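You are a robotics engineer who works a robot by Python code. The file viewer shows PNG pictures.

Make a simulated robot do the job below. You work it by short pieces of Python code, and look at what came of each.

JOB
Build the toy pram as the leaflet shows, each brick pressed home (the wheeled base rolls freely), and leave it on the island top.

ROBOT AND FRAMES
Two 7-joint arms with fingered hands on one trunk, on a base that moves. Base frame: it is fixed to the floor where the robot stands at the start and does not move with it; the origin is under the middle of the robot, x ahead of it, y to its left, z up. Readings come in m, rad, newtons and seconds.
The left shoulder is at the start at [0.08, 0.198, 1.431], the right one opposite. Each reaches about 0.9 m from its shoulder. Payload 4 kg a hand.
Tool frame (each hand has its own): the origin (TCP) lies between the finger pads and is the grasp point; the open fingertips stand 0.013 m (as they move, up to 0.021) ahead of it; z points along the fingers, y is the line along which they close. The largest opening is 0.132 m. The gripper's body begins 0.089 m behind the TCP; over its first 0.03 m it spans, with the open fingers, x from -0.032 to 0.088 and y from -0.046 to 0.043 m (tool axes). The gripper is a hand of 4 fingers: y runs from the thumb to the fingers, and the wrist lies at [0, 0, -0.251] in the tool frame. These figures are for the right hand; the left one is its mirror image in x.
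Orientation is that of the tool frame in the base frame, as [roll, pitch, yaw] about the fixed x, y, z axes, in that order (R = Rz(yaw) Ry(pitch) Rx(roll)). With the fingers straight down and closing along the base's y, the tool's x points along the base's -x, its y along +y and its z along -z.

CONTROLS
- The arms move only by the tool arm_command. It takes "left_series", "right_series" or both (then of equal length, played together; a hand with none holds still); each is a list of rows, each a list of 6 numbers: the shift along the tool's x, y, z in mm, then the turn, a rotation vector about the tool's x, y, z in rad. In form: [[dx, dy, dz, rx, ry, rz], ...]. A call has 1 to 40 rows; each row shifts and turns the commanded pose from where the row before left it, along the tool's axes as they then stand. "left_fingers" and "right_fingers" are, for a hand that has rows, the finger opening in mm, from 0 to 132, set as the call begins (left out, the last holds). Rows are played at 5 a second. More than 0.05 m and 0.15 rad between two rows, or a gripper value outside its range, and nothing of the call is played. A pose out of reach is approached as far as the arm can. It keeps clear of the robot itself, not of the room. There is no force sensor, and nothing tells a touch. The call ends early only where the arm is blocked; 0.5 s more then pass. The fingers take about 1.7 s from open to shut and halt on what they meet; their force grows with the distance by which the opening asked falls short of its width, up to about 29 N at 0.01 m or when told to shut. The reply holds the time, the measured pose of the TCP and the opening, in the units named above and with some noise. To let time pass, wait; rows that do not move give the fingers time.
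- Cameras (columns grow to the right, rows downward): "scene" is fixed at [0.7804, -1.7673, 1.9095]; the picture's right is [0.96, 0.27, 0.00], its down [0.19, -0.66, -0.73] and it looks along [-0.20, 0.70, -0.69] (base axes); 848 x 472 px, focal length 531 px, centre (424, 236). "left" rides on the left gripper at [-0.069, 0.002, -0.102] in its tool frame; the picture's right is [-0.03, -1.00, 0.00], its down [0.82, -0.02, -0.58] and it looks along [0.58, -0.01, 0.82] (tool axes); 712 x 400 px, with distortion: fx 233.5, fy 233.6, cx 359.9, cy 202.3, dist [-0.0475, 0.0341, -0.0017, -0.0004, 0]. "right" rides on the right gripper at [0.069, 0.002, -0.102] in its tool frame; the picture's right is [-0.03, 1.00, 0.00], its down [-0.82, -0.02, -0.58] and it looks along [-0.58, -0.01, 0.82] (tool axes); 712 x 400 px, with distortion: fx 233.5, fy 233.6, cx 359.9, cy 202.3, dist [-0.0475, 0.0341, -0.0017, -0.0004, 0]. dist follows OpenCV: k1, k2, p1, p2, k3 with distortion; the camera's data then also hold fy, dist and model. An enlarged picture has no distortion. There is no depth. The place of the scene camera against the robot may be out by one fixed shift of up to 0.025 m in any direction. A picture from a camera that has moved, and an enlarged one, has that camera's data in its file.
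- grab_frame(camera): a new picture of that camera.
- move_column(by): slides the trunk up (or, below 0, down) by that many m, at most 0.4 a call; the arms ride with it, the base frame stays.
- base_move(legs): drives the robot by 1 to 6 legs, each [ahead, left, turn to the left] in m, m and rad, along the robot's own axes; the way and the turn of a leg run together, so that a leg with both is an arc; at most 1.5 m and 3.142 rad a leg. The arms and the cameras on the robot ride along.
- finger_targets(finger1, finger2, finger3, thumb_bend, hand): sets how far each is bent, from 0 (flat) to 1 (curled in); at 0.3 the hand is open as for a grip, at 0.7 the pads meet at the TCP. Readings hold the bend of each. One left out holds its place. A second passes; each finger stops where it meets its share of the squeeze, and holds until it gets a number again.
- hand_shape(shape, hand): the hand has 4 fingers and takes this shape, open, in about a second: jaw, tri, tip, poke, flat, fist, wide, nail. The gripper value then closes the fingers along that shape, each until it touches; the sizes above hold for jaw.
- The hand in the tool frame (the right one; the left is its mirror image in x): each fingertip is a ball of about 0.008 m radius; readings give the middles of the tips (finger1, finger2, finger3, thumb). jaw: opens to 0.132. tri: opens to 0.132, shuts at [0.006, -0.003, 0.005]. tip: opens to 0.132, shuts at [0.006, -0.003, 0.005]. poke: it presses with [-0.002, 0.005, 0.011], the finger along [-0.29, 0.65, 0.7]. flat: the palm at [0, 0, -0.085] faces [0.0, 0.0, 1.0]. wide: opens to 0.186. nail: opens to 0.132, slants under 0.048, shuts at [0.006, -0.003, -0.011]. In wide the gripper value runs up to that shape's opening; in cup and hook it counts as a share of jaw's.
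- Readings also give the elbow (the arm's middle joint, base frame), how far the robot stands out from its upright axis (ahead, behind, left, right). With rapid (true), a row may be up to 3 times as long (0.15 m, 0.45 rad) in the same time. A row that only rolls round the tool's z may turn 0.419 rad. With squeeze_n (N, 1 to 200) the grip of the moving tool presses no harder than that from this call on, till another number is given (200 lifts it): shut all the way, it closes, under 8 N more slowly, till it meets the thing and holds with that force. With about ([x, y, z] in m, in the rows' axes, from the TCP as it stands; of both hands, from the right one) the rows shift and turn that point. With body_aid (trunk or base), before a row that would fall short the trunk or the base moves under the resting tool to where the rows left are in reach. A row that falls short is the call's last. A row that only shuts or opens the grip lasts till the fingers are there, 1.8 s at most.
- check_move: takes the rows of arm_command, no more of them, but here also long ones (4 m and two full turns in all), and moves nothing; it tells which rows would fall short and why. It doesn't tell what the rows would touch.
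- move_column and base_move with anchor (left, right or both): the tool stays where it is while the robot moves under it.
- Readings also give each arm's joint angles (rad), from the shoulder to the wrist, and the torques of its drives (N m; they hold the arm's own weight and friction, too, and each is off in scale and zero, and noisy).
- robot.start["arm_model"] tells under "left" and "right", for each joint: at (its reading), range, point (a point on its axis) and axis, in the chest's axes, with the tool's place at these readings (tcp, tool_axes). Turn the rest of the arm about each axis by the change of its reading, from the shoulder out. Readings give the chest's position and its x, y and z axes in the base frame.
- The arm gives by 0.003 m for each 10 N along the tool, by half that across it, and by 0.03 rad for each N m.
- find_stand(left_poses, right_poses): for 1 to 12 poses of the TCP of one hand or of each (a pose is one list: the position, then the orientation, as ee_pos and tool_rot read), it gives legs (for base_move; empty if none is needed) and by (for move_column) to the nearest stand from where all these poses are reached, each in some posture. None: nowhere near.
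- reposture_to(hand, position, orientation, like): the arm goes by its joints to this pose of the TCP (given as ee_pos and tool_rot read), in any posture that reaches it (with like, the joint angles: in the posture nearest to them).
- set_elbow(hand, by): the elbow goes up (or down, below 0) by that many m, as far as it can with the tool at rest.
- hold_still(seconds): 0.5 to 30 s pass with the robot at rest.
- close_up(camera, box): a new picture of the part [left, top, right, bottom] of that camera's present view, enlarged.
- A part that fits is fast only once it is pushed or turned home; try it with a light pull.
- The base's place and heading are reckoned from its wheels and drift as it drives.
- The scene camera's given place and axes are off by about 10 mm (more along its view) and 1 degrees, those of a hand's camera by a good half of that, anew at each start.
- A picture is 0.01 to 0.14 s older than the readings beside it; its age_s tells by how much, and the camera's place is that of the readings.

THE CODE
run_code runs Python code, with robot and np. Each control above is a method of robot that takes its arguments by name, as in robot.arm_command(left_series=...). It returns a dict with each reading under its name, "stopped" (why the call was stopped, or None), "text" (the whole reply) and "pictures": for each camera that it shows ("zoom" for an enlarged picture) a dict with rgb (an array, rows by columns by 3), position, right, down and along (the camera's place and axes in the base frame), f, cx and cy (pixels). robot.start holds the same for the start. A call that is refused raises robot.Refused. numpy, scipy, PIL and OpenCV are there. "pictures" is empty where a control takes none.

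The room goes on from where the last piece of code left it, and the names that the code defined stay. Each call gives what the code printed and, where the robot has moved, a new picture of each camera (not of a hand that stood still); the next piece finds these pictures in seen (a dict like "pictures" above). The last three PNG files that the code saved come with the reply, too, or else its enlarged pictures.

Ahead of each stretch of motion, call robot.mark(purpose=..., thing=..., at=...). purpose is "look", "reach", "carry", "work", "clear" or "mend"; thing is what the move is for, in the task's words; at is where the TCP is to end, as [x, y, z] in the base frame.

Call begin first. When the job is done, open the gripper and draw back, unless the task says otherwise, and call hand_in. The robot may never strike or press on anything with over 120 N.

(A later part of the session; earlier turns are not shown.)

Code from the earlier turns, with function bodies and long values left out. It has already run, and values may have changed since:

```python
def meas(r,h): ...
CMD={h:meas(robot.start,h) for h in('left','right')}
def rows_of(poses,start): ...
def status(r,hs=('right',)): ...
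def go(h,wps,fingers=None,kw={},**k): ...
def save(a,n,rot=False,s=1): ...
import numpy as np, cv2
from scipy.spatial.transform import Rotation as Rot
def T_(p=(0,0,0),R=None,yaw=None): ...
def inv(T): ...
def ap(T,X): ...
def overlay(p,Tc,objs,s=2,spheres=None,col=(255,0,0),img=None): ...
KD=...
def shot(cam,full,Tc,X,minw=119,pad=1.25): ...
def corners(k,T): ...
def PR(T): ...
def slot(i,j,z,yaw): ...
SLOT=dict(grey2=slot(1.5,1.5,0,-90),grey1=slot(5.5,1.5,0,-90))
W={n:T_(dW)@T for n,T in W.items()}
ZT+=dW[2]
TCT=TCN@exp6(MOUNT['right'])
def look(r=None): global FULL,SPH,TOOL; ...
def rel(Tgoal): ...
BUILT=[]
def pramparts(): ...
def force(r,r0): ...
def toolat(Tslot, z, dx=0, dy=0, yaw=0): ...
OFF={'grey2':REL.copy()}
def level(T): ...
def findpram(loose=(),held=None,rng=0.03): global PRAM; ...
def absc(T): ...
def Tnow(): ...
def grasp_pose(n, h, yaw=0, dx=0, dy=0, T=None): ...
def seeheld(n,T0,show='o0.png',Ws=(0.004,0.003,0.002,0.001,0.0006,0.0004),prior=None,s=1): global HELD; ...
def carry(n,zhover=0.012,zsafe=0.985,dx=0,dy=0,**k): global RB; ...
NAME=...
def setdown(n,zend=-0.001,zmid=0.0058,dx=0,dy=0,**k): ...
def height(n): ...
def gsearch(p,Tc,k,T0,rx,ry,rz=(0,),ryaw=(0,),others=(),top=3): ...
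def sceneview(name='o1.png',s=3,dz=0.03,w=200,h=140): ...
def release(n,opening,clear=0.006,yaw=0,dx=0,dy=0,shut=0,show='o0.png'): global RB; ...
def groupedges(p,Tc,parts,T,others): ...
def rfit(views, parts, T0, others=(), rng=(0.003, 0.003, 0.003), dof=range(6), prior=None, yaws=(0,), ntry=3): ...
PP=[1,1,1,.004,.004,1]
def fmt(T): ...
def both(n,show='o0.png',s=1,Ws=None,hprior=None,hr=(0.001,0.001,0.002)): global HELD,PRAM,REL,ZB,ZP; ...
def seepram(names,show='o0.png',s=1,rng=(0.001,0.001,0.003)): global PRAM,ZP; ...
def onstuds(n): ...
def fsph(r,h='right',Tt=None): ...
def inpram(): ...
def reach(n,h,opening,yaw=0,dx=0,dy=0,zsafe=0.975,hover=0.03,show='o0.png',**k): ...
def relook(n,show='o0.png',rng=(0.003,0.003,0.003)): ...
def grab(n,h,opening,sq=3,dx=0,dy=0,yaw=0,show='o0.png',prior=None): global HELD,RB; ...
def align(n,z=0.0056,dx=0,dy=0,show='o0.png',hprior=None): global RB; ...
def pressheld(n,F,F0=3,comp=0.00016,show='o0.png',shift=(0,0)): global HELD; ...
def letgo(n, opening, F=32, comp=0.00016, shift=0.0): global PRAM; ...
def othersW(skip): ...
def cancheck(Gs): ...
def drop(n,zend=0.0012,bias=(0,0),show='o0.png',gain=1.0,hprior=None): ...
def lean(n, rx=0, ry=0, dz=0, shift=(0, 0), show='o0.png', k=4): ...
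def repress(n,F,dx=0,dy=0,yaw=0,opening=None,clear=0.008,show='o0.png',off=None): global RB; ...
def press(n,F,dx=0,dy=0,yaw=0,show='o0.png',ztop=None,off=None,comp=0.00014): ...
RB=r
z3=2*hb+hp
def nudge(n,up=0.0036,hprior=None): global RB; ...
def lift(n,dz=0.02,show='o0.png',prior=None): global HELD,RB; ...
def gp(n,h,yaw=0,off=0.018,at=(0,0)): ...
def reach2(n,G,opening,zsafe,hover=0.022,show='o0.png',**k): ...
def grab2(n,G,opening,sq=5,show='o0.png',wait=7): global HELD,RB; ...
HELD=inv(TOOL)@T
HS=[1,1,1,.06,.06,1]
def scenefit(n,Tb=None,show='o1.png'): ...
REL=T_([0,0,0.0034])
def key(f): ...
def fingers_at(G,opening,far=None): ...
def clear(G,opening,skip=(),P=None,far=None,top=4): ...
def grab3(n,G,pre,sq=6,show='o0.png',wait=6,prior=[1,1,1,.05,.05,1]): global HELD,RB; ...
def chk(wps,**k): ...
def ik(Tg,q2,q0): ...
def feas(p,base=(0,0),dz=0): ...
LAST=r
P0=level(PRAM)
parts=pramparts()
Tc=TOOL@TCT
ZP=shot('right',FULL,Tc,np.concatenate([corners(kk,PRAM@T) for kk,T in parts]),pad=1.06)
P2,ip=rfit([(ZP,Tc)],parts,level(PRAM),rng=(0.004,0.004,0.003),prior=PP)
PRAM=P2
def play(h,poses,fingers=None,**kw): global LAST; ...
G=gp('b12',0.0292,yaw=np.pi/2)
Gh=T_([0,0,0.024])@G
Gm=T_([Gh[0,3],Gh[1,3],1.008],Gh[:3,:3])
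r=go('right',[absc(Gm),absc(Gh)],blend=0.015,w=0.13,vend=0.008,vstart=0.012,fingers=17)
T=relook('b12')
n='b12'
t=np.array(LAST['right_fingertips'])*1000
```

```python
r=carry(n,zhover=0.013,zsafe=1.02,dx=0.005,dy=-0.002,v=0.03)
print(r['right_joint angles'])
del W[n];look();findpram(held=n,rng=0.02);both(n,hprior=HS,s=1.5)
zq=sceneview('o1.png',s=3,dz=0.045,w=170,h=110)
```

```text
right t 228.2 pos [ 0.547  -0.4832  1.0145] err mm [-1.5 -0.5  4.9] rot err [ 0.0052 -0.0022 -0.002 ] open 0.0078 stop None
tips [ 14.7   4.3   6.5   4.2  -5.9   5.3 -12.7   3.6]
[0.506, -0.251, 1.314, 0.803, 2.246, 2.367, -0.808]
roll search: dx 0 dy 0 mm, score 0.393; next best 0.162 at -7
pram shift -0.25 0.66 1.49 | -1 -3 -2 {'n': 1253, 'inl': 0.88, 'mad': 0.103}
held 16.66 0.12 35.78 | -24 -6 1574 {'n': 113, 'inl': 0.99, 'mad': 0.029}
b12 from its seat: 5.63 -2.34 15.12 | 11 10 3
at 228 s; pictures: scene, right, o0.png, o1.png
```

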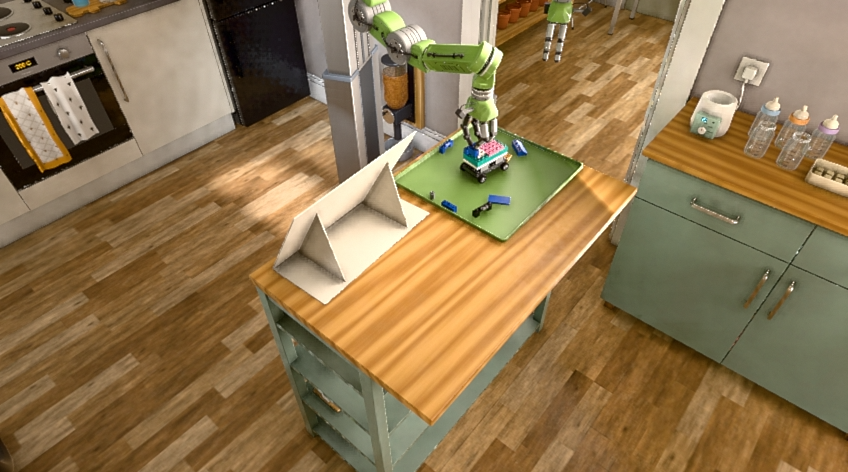

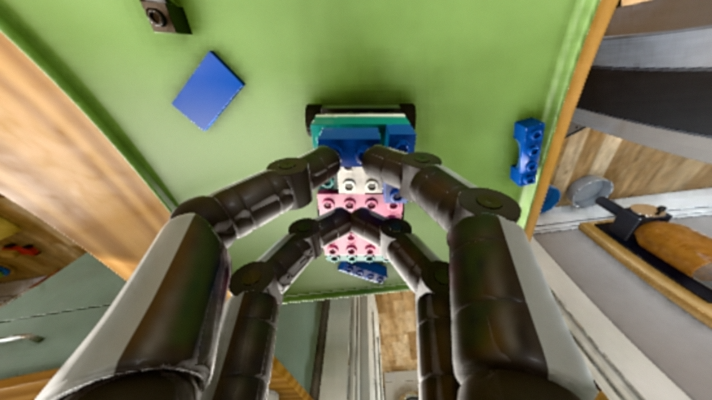

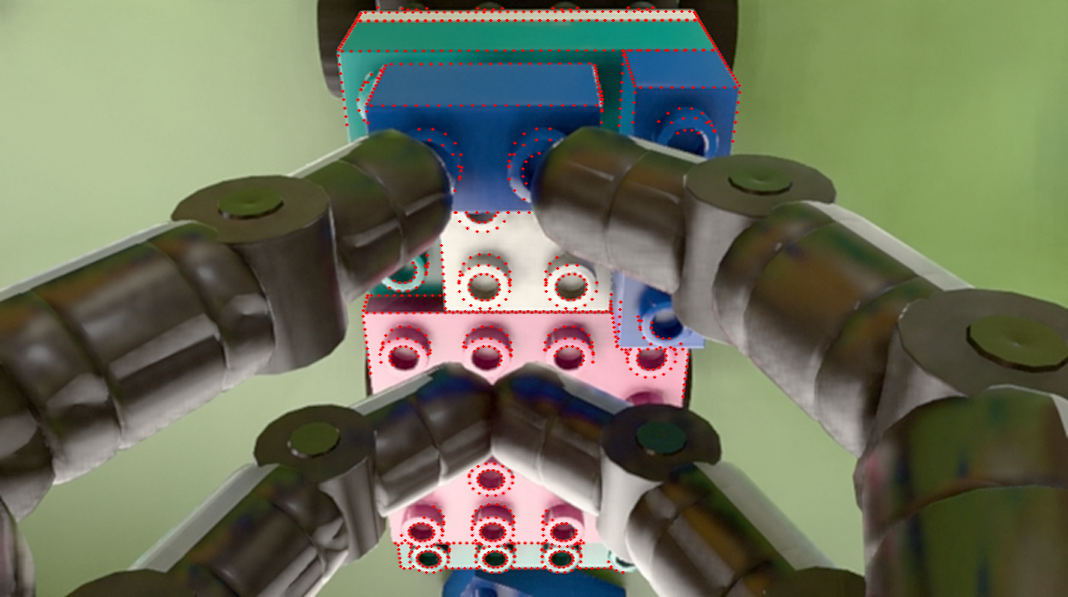

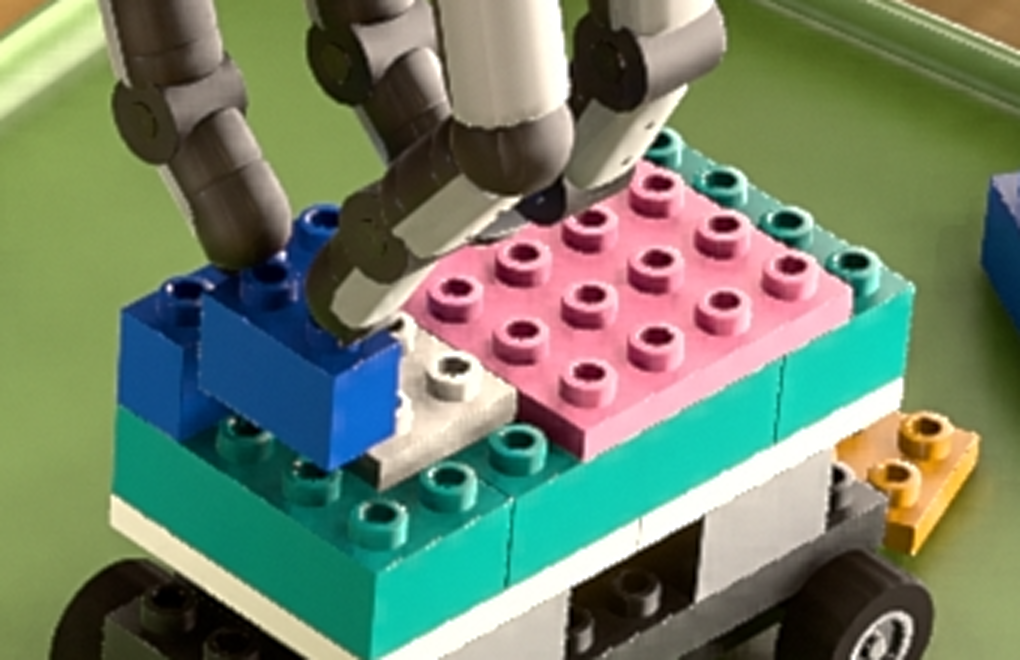

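```python
align(n,z=0.0072,dx=0.0012,dy=-0.0003,hprior=HS,show=None)
Tc=TOOL@TCT
p=shot('right',FULL,Tc,np.r_[corners('b12',TOOL@HELD),ap(PRAM,[[-0.064,0.032,z3],[-0.064,-0.032,z3],[-0.064,0.032,z3-0.02]])],pad=1.3)
save(overlay(p,Tc,[(k,PRAM@T) for k,T in pramparts()]+[(KD[n],TOOL@HELD)],spheres=SPH,s=2),'o0.png')
```

```text
right t 229.1 pos [ 0.5449 -0.4789  1.0039] err mm [-1.  -0.9  2.4] rot err [-0.0001 -0.0054  0.0043] open 0.0078 stop None
pram shift -0.30 -0.79 -1.20 | -1 -1 1 {'n': 1307, 'inl': 0.86, 'mad': 0.114}
held 16.99 -0.03 34.67 | -23 -12 1575 {'n': 112, 'inl': 0.98, 'mad': 0.023}
b12 from its seat: 1.35 -0.87 7.72 | 1 -10 3
at 229 s; pictures: scene, right, o0.png
```

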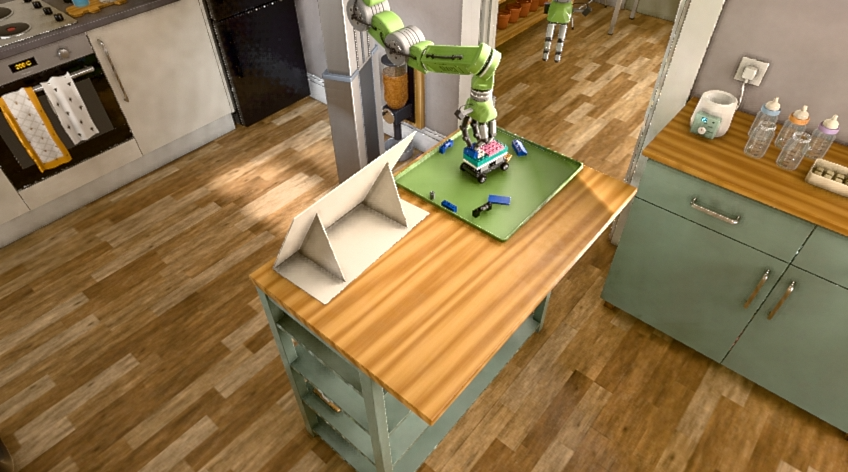

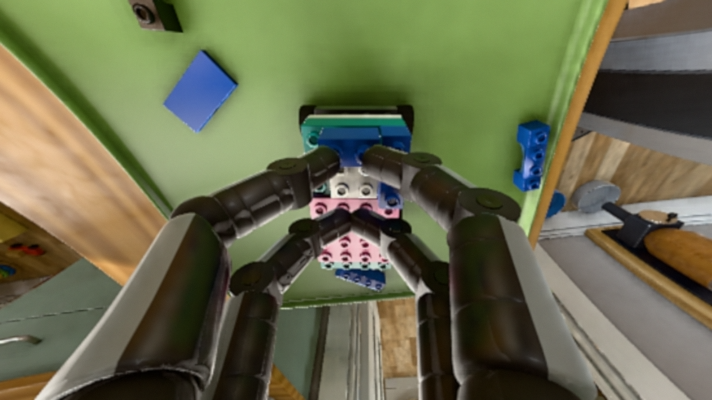

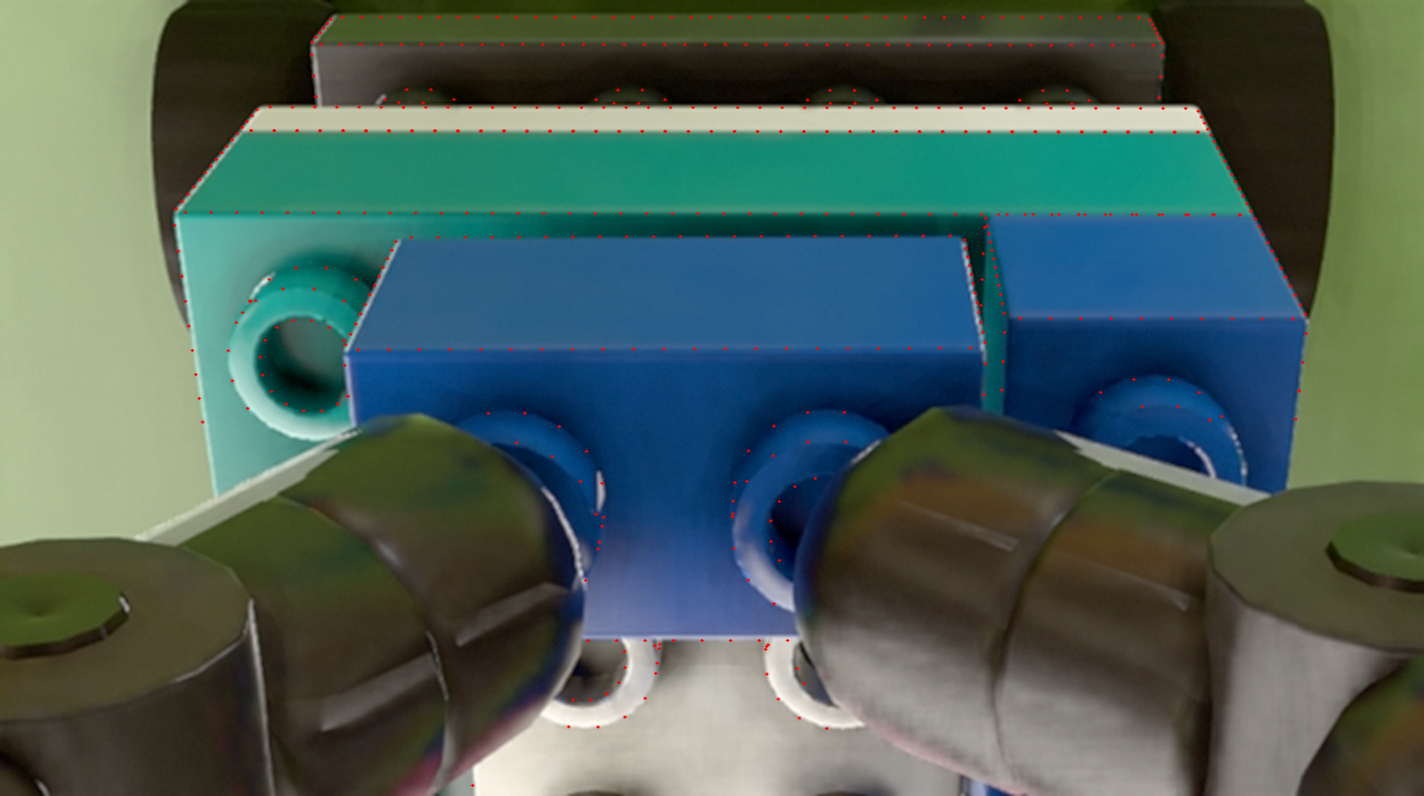

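```python
def near(n,s=2,name='o0.png',pad=1.7):
    Tc=TOOL@TCT;Tb=TOOL@HELD if n not in BUILT else PRAM@SLOT[n]
    p=shot('right',FULL,Tc,np.r_[corners(KD[n],Tb),corners(KD[n],PRAM@SLOT[n]@T_([0,0,-0.01]))],pad=pad)
    save(overlay(p,Tc,[(k,PRAM@T) for k,T in pramparts()]+([(KD[n],Tb)] if n not in BUILT else []),spheres=SPH,s=s),name)
align(n,z=0.0054,dx=0.0002,dy=-0.0001,hprior=HS,show=None)
ok=drop(n,zend=0.002,hprior=HS,show=None);near(n)
zq=sceneview('o1.png',s=3,dz=0.045,w=170,h=110)
```

```text
right t 229.6 pos [ 0.544  -0.4765  1.0017] err mm [-1.8  0.4  2.5] rot err [-0.0001 -0.0018 -0.0023] open 0.0078 stop None
pram shift 0.40 0.59 -0.55 | 0 -0 -3 {'n': 1332, 'inl': 0.87, 'mad': 0.104}
held 17.24 -0.15 34.71 | -12 -1 1578 {'n': 111, 'inl': 0.99, 'mad': 0.031}
b12 from its seat: -0.45 -0.64 5.64 | -13 2 -7
right t 230.4 pos [ 0.5443 -0.4773  0.9999] err mm [-1.8 -0.4  4.4] rot err [-0.0049  0.0001  0.0004] open 0.0078 stop None
force 0.1
pram shift -0.37 0.21 0.50 | 1 -1 3 {'n': 1328, 'inl': 0.88, 'mad': 0.106}
held 17.15 0.10 34.58 | -23 -1 1576 {'n': 111, 'inl': 0.98, 'mad': 0.03}
b12 from its seat: -0.01 0.03 3.09 | 0 5 2
captured True
at 230 s; pictures: scene, right, o0.png, o1.png
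```

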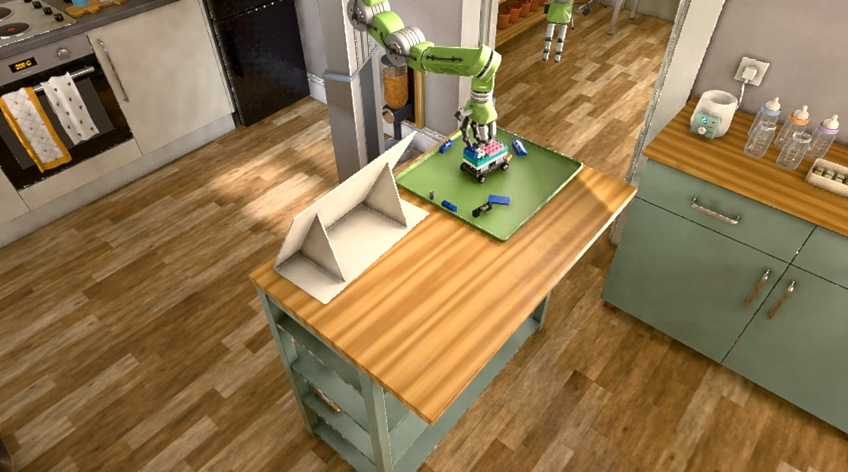

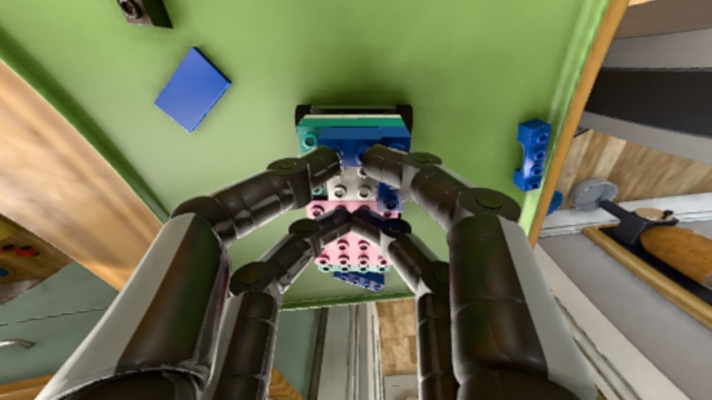

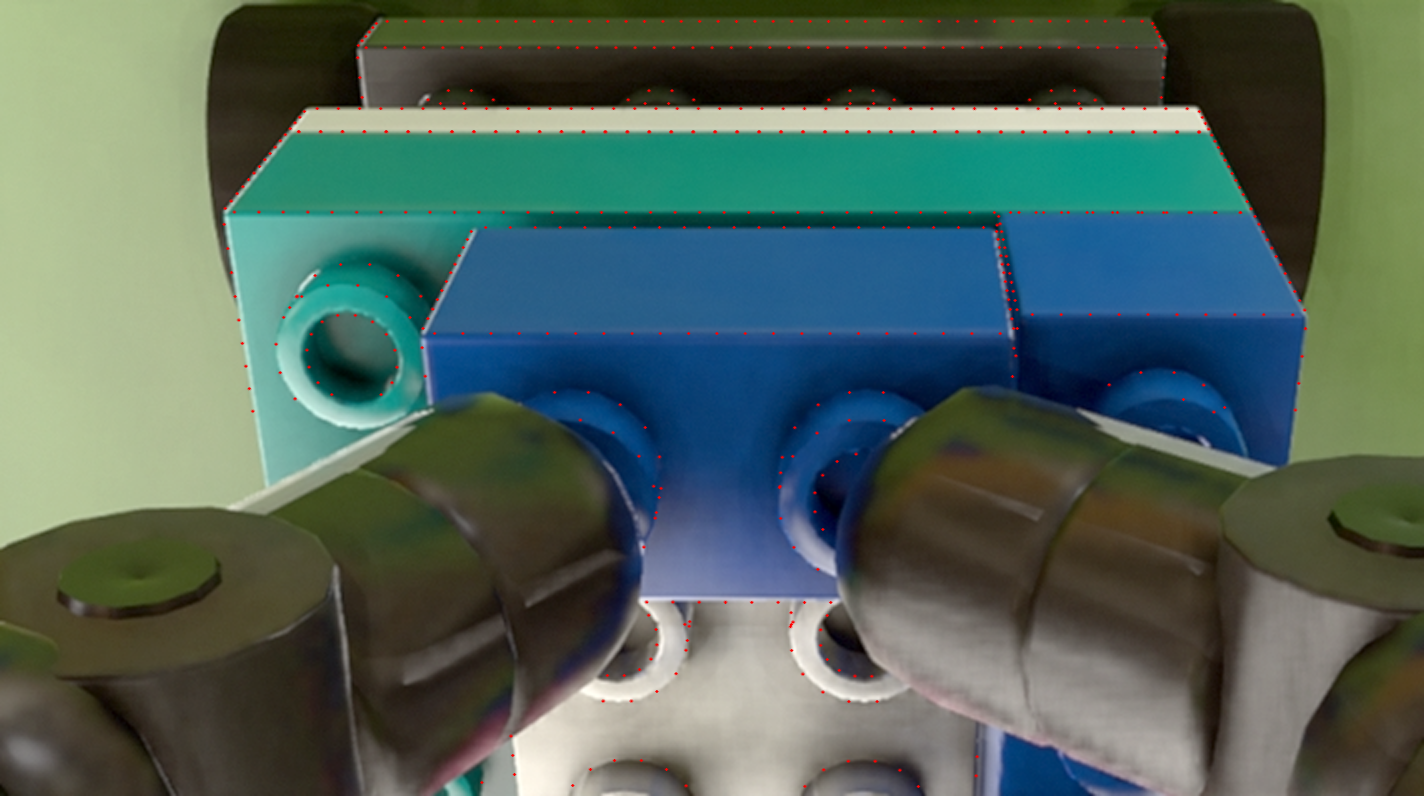

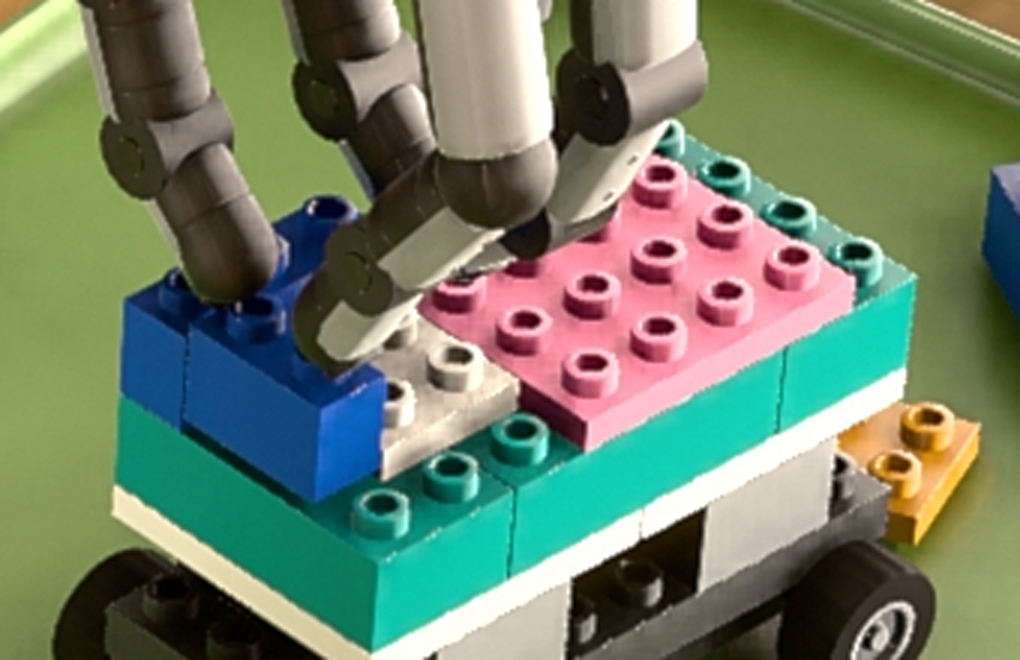

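```python
def push(n,dz,comp=0.0,show=None,v=0.002):
    global PRAM
    Pl=level(PRAM);robot.mark(purpose='work',thing=NAME[n],at=(TOOL[:3,3]-[0,0,max(0,REL[2,3])]).tolist())
    k=max(1,int(np.ceil(dz/v)));p_,R_=CMD['right']
    r=play('right',[(p_+(np.array([0,0,-dz])+Pl[:3,0]*comp)*(i+1)/k,R_) for i in range(k)]);print('force',force(r,RB))
    look();findpram(held=n,rng=0.01)
    Tc=TOOL@TCT;parts=pramparts();Z=shot('right',FULL,Tc,np.concatenate([corners(kk,PRAM@T) for kk,T in parts[-6:]]),pad=1.06)
    P2,ip=rfit([(Z,Tc)],parts,PRAM,others=[(KD[n],TOOL@HELD)],rng=(0.002,0.002,0.003),prior=[1,1,1,.05,.05,1]);print('free fit, tilt',fmt(inv(Pl)@P2),ip)
    both(n,show=show,hprior=HS)
push(n,0.0024);near(n)
zq=sceneview('o1.png',s=2,dz=0.02,w=250,h=190)
```

```text
right t 231.0 pos [ 0.5439 -0.4774  0.9988] err mm [-2.2 -0.5  5.7] rot err [-0.0077 -0.0004  0.0004] open 0.0082 stop None
force 2.9
roll search: dx 1 dy 0 mm, score 0.369; next best 0.165 at 10
free fit, tilt 2.16 -0.45 -0.02 | -2 -5 1 {'n': 1055, 'inl': 0.81, 'mad': 0.138}
pram shift 0.94 -0.27 0.12 | 0 -2 1 {'n': 1394, 'inl': 0.86, 'mad': 0.124}
held 15.61 0.26 35.64 | -71 -24 1575 {'n': 104, 'inl': 0.99, 'mad': 0.033}
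b12 from its seat: -0.16 -0.15 0.71 | 44 20 2
at 231 s; pictures: scene, o0.png, o1.png
```

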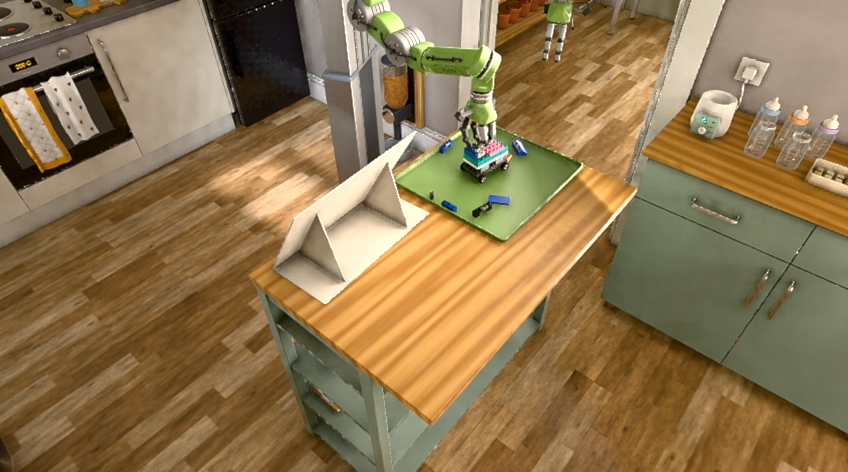

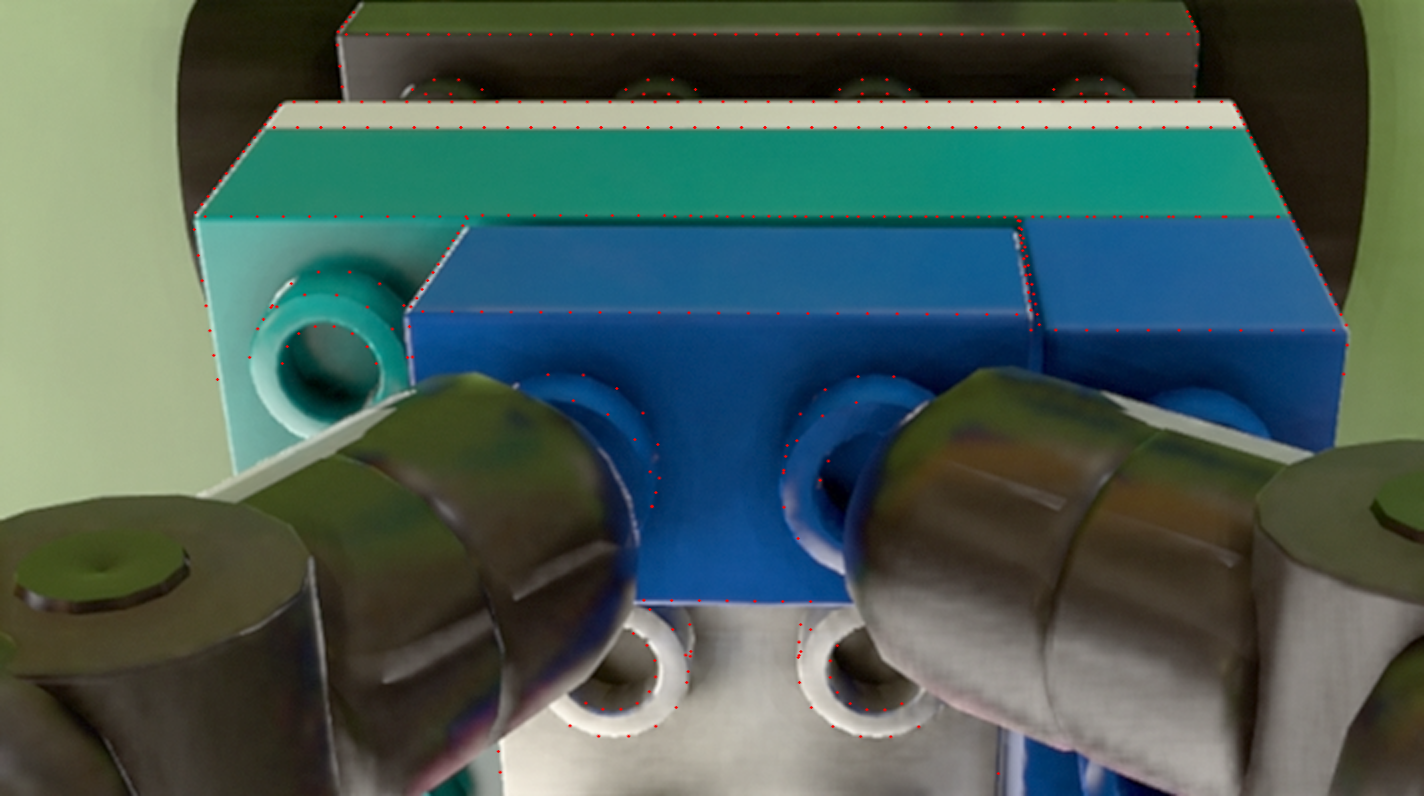

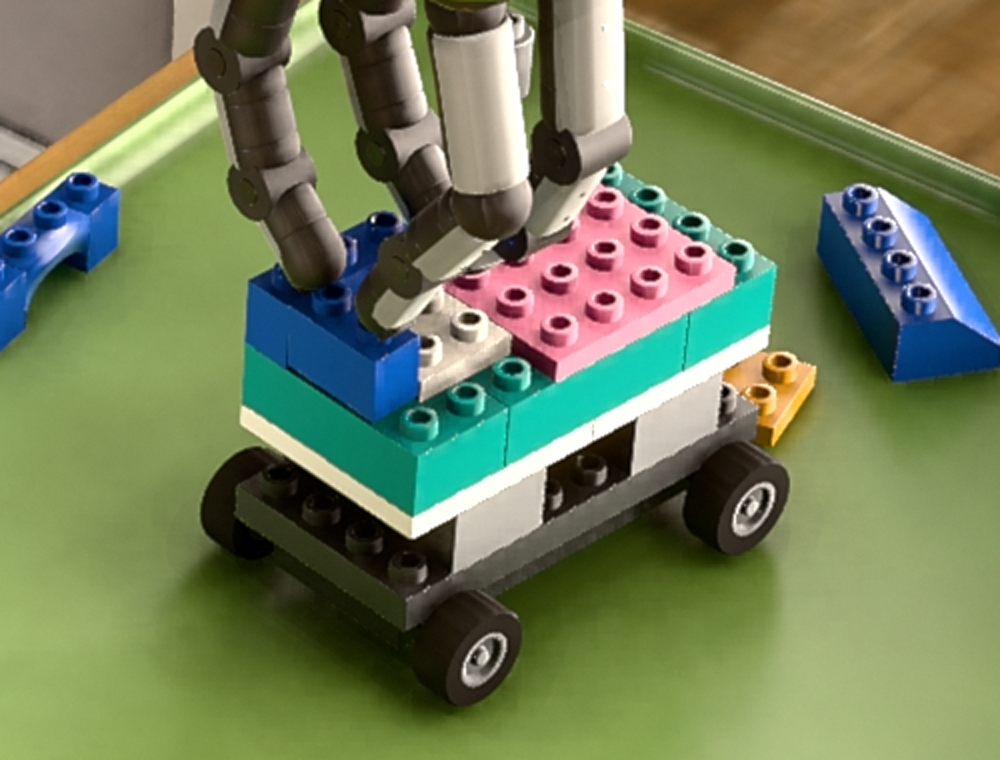

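```python
push(n,0.0018);near(n)
zq=sceneview('o1.png',s=2,dz=0.02,w=250,h=190)
```

```text
right t 231.5 pos [ 0.5435 -0.4775  0.9986] err mm [-2.6 -0.6  7.3] rot err [-0.0077 -0.0004  0.0004] open 0.0083 stop None
force 4.4
roll search: dx 1 dy 0 mm, score 0.343; next best 0.182 at 9
free fit, tilt 0.61 -0.01 0.13 | -1 -1 -2 {'n': 1026, 'inl': 0.83, 'mad': 0.132}
pram shift -0.49 0.12 0.21 | 0 -1 -2 {'n': 1387, 'inl': 0.9, 'mad': 0.12}
held 13.50 0.25 35.39 | -132 -98 1572 {'n': 102, 'inl': 0.99, 'mad': 0.047}
b12 from its seat: -0.10 0.23 -0.19 | 129 13 3
at 232 s; pictures: scene, o0.png, o1.png
```

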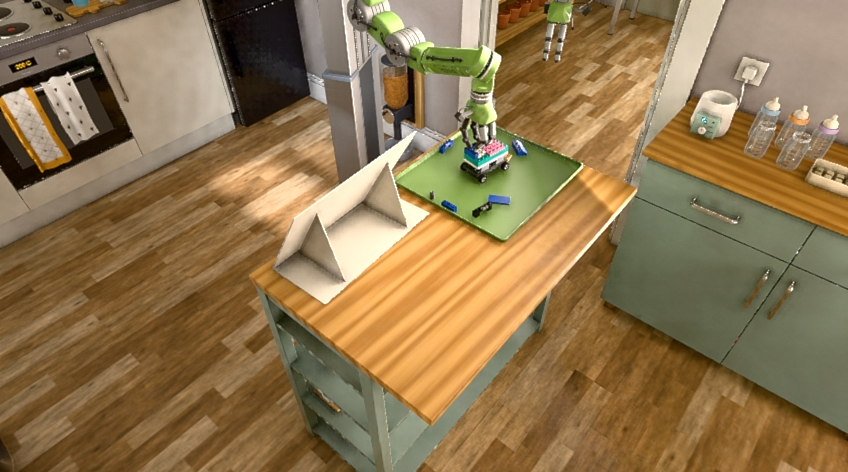

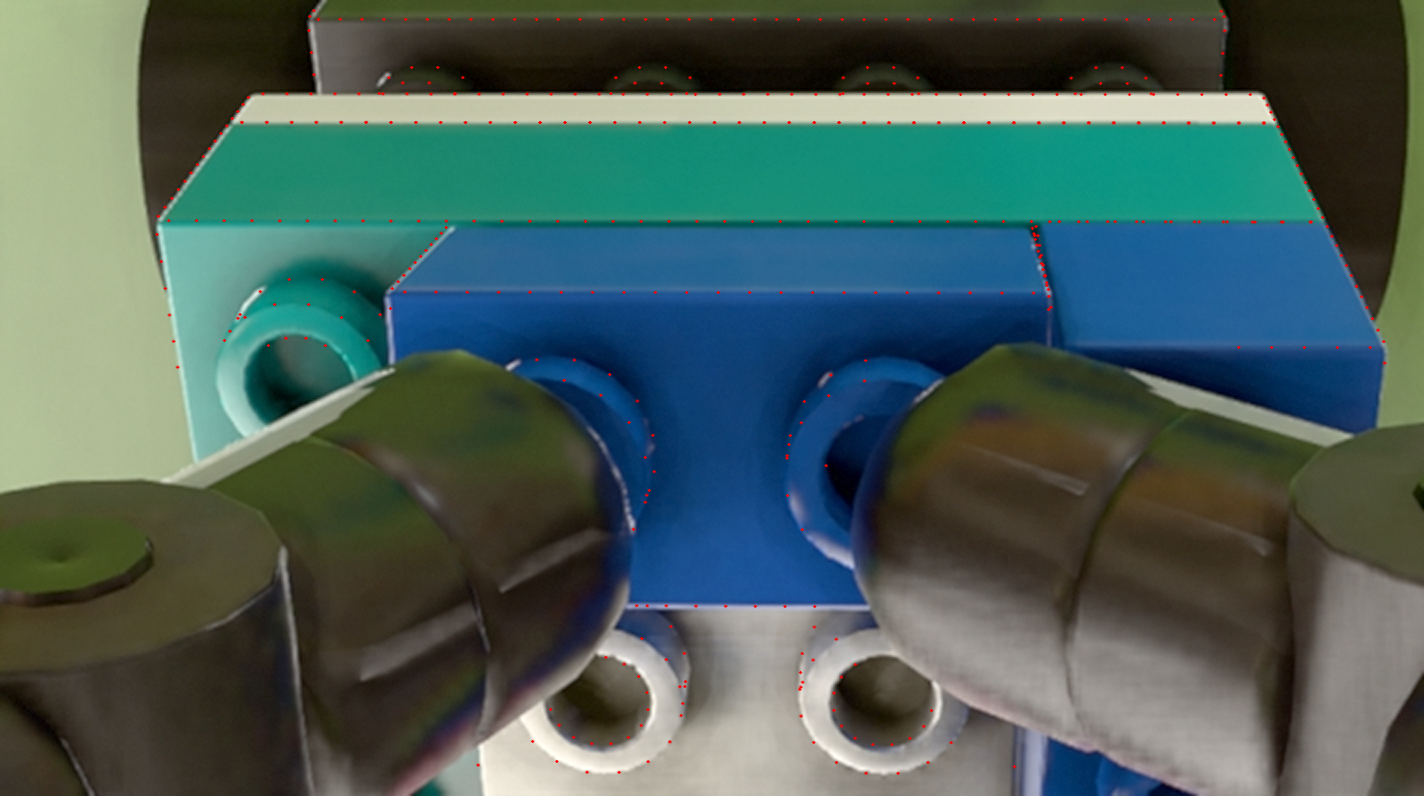

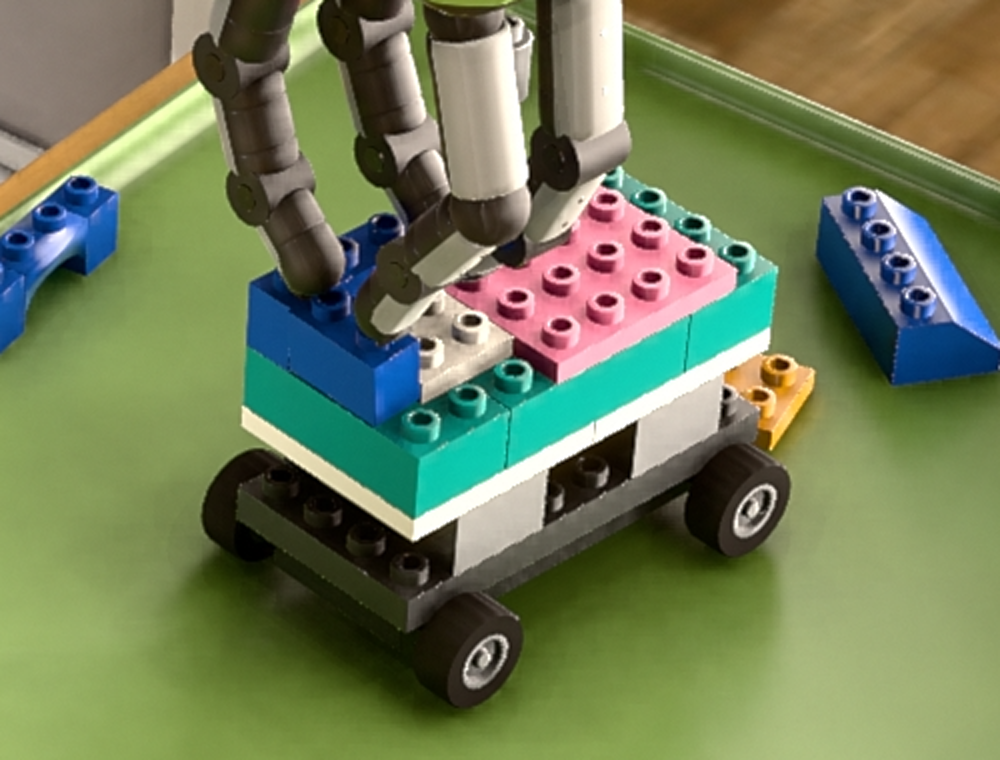

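```python
Pl=level(PRAM);G=toolat(Pl@SLOT[n],0.0232+0.016,0,0.0205,np.pi/2)
robot.mark(purpose='mend',thing=NAME[n],at=toolat(Pl@SLOT[n],0.0232+0.0095,0,0.0205,np.pi/2)[:3,3].tolist())
p_,R_=CMD['right']
r=play('right',[(p_+[0,0,0.0018],R_),(p_+[0,0,0.0036],R_)])
r=play('right',[CMD['right']],fingers=15,squeeze_n=6)
look();findpram(held=n,rng=0.01);both(n,hprior=[1,1,1,.2,.2,1],hr=(0.003,0.003,0.002),show=None);near(n)
print(np.array(r['right_fingertips'])*1000)
```

```text
right t 232.5 pos [ 0.5444 -0.4779  0.9984] err mm [-1.7 -1.   3.5] rot err [-0.0049  0.0001  0.0004] open 0.0082 stop None
right t 233.3 pos [ 0.5443 -0.4782  0.9986] err mm [-1.8 -1.3  3.7] rot err [-0.006  -0.0015  0.0004] open 0.0145 stop None
roll search: dx 0 dy 0 mm, score 0.332; next best 0.184 at 9
pram shift 0.74 -0.91 -0.30 | -0 -1 3 {'n': 1649, 'inl': 0.88, 'mad': 0.111}
held 13.08 -0.02 36.93 | -142 -86 1565 {'n': 123, 'inl': 1.0, 'mad': 0.026}
b12 from its seat: -0.43 0.50 -0.91 | 131 27 8
[[ 18.4  15.    4.6]
 [-17.9  15.    5.2]
 [-17.9 -15.4   5.3]
 [ 18.2 -15.3   5.8]]
at 233 s; pictures: scene, right, o0.png
```

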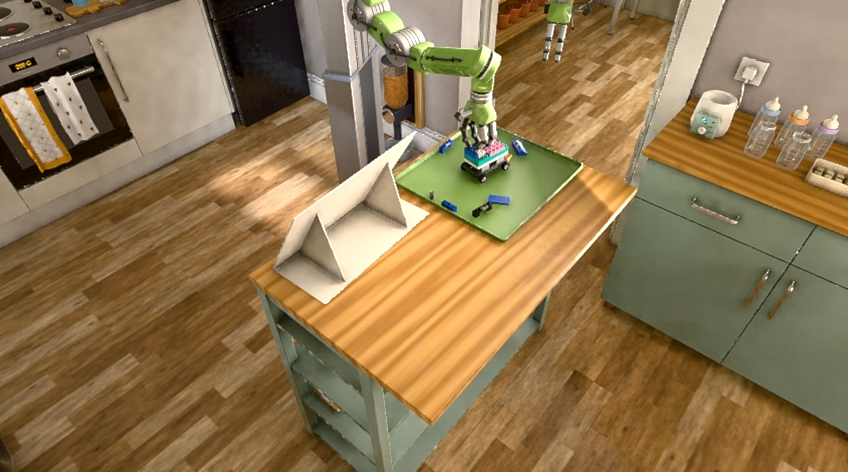

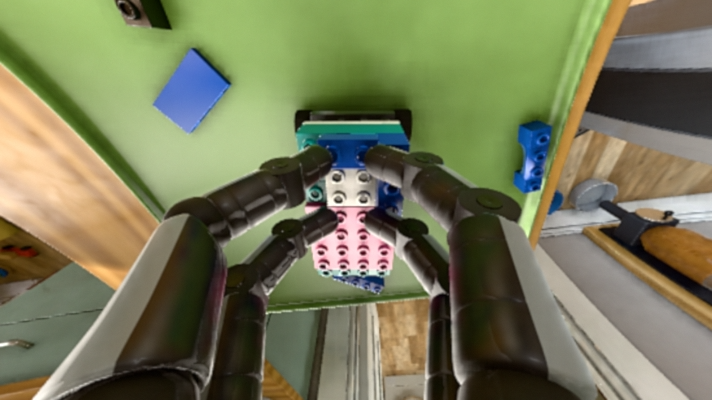

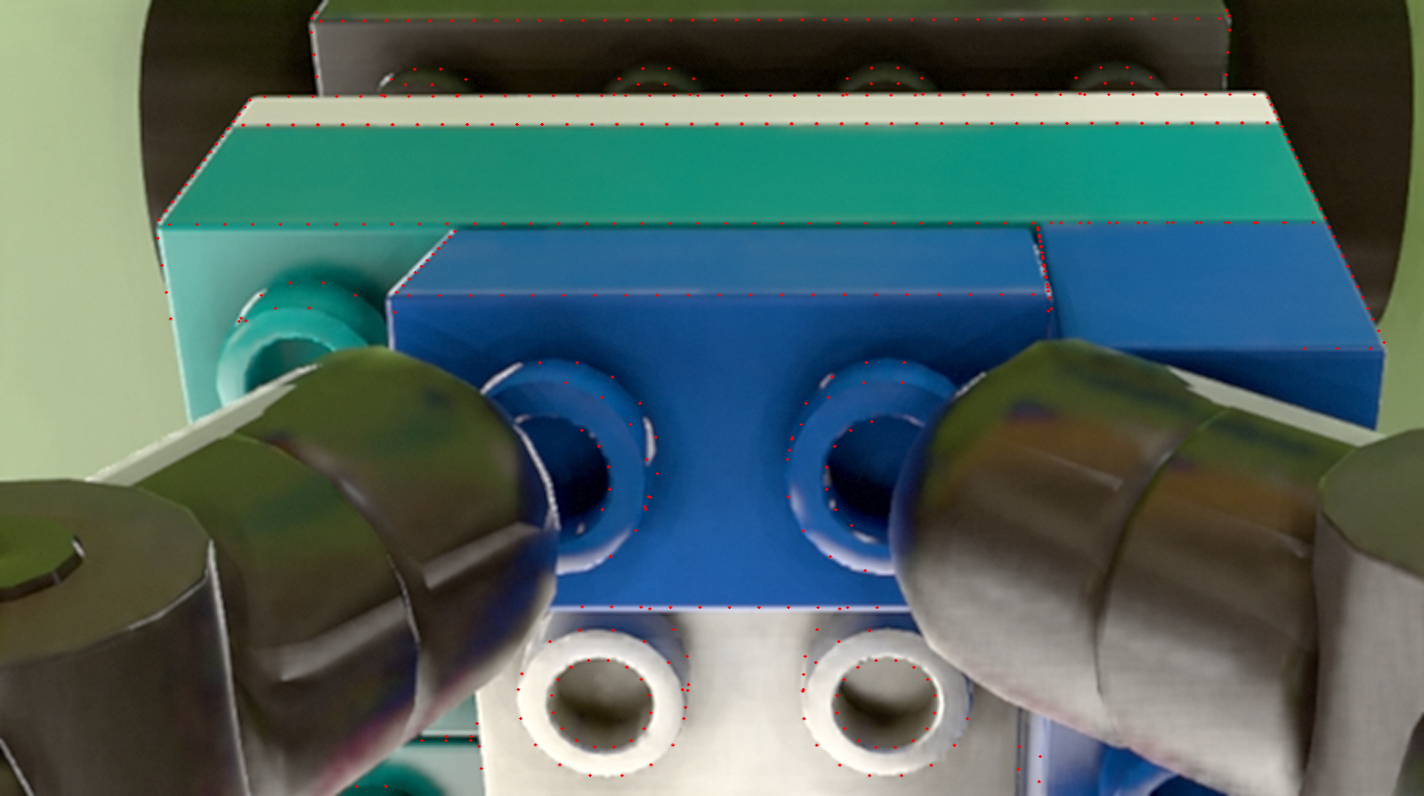

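```python
Pl=level(PRAM);G=toolat(Pl@SLOT[n],0.0232+0.0155,0,0.0203,np.pi/2);c=rel(G);p_,R_=CMD['right']
print('move',((c[0]-p_)*1000).round(1))
r=go('right',[(np.r_[p_[:2],c[0][2]-0.001],R_),c],v=0.006,vstart=0.004,acc=0.004,vend=0.004,blend=0.002)
r=play('right',[CMD['right']],fingers=0,squeeze_n=5);RB=r
OFF[n]=T_([0,0.0003,0.0008],Rot.from_rotvec([0.135,0,0]).as_matrix())
def seeloose(n,prior=[.005,.005,.01,.2,.2,.05]):
    global PRAM,HELD,REL
    look();HELD=inv(TOOL)@PRAM@SLOT[n]@OFF[n];findpram(held=n,rng=0.01);HELD=inv(TOOL)@level(PRAM)@SLOT[n]@OFF[n]
    both(n,hprior=prior,show=None);OFF[n]=REL
    print('tips over the seat',(ap(inv(PRAM@SLOT[n])@TOOL,np.array(LAST['right_fingertips']))*1000).round(1).tolist())
seeloose(n);near(n)
```

```text
move [4.2 4.7 7.9]
right t 234.4 pos [ 0.5494 -0.4729  1.0059] err mm [-0.9 -0.7  3. ] rot err [ 0.0005  0.0001 -0.0001] open 0.0148 stop None
right t 235.5 pos [ 0.5478 -0.473   1.006 ] err mm [-2.5 -0.8  3.1] rot err [-0.0006 -0.0016 -0.0001] open 0.0 stop None
roll search: dx -1 dy 0 mm, score 0.378; next best 0.133 at 7
pram shift 0.13 0.44 0.25 | 1 -2 -1 {'n': 1238, 'inl': 0.86, 'mad': 0.104}
held 21.00 -0.26 42.20 | -117 -121 1570 {'n': 162, 'inl': 0.99, 'mad': 0.04}
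b12 from its seat: 0.04 0.26 1.32 | 154 -1 -0
tips over the seat [[-5.9, 3.7, 39.2], [-6.7, 38.1, 38.2], [5.5, 39.6, 38.2], [6.0, 3.3, 38.8]]
at 235 s; pictures: scene, right, o0.png
```

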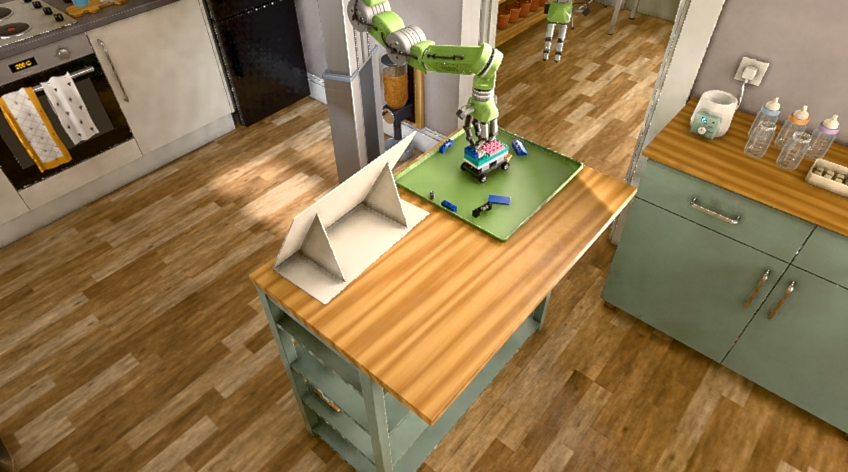

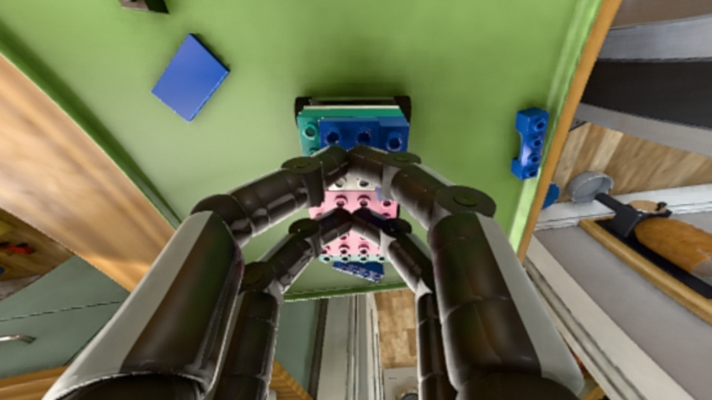

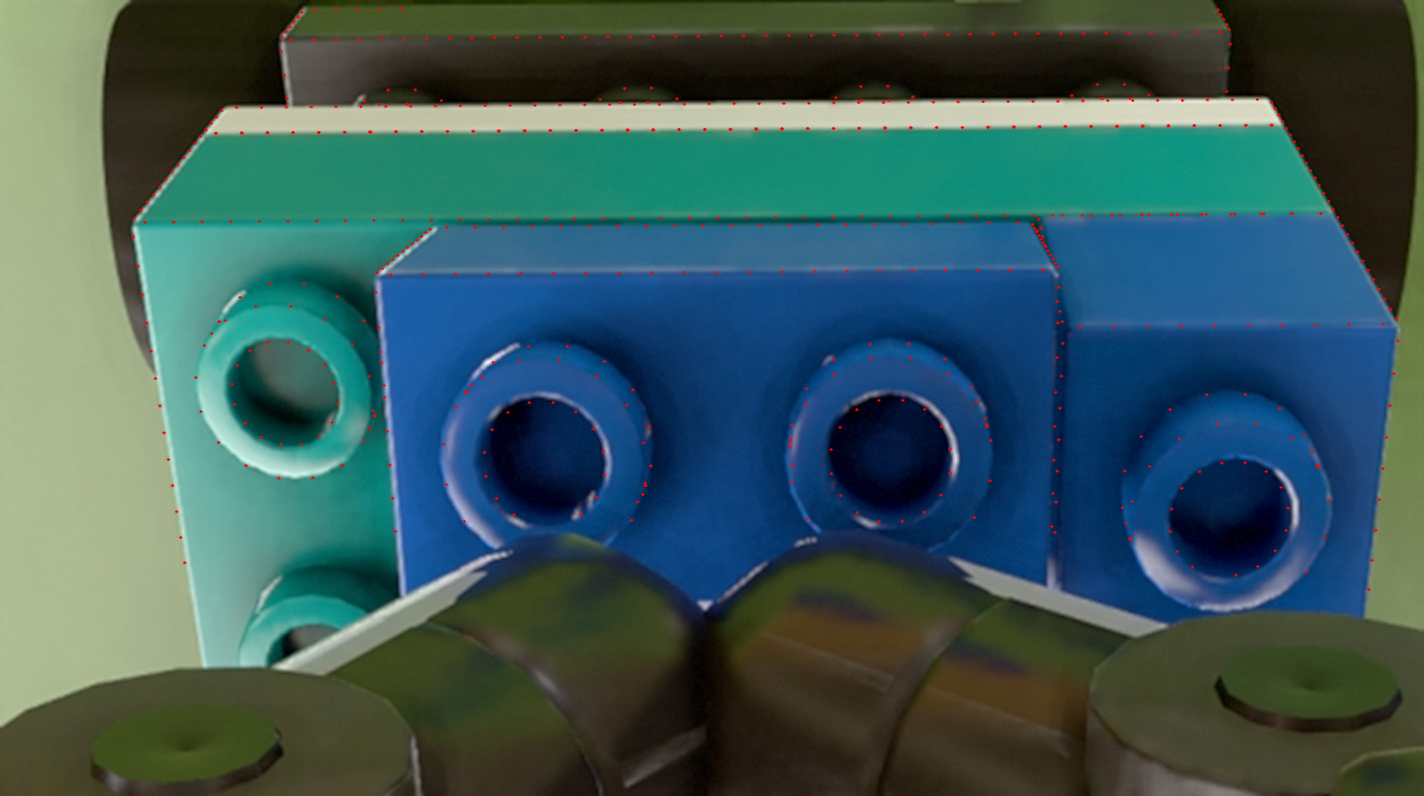

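```python
def pushloose(n,dz,sh=(0,0),v=0.0025,first=None):
    S=level(PRAM)@SLOT[n];p_,R_=CMD['right'];k=max(1,int(np.ceil(dz/v)));d=S[:3,0]*sh[0]+S[:3,1]*sh[1]
    r=play('right',[(p_+d+np.array([0,0,-dz])*(i+1)/k,R_) for i in range(k)]);print('force',force(r,RB))
    return r
robot.mark(purpose='work',thing=NAME[n],at=toolat(level(PRAM)@SLOT[n],0.0232+0.0095,0,0.0205,np.pi/2)[:3,3].tolist())
pushloose(n,0.0082,sh=(0,-0.001))
OFF[n]=T_([0,0,0.0005],Rot.from_rotvec([0.07,0,0]).as_matrix());seeloose(n);near(n)
zq=sceneview('o1.png',s=2,dz=0.02,w=250,h=190)
```

```text
right t 236.8 pos [ 0.5467 -0.474   1.0001] err mm [-3.  -1.   5.4] rot err [-0.0017 -0.0033  0.0039] open 0.0 stop None
force 4.2
roll search: dx -5 dy 2 mm, score 0.280; next best 0.134 at 2
pram shift 0.76 -1.02 0.22 | -0 -2 1 {'n': 1251, 'inl': 0.86, 'mad': 0.107}
held 24.62 0.97 36.96 | 14 31 1564 {'n': 137, 'inl': 0.99, 'mad': 0.058}
b12 from its seat: -0.09 -0.06 0.16 | -27 10 11
tips over the seat [[-4.7, 6.9, 31.8], [-5.7, 41.5, 31.8], [5.8, 42.5, 31.8], [7.0, 6.6, 32.4]]
at 237 s; pictures: scene, right, o0.png, o1.png
```

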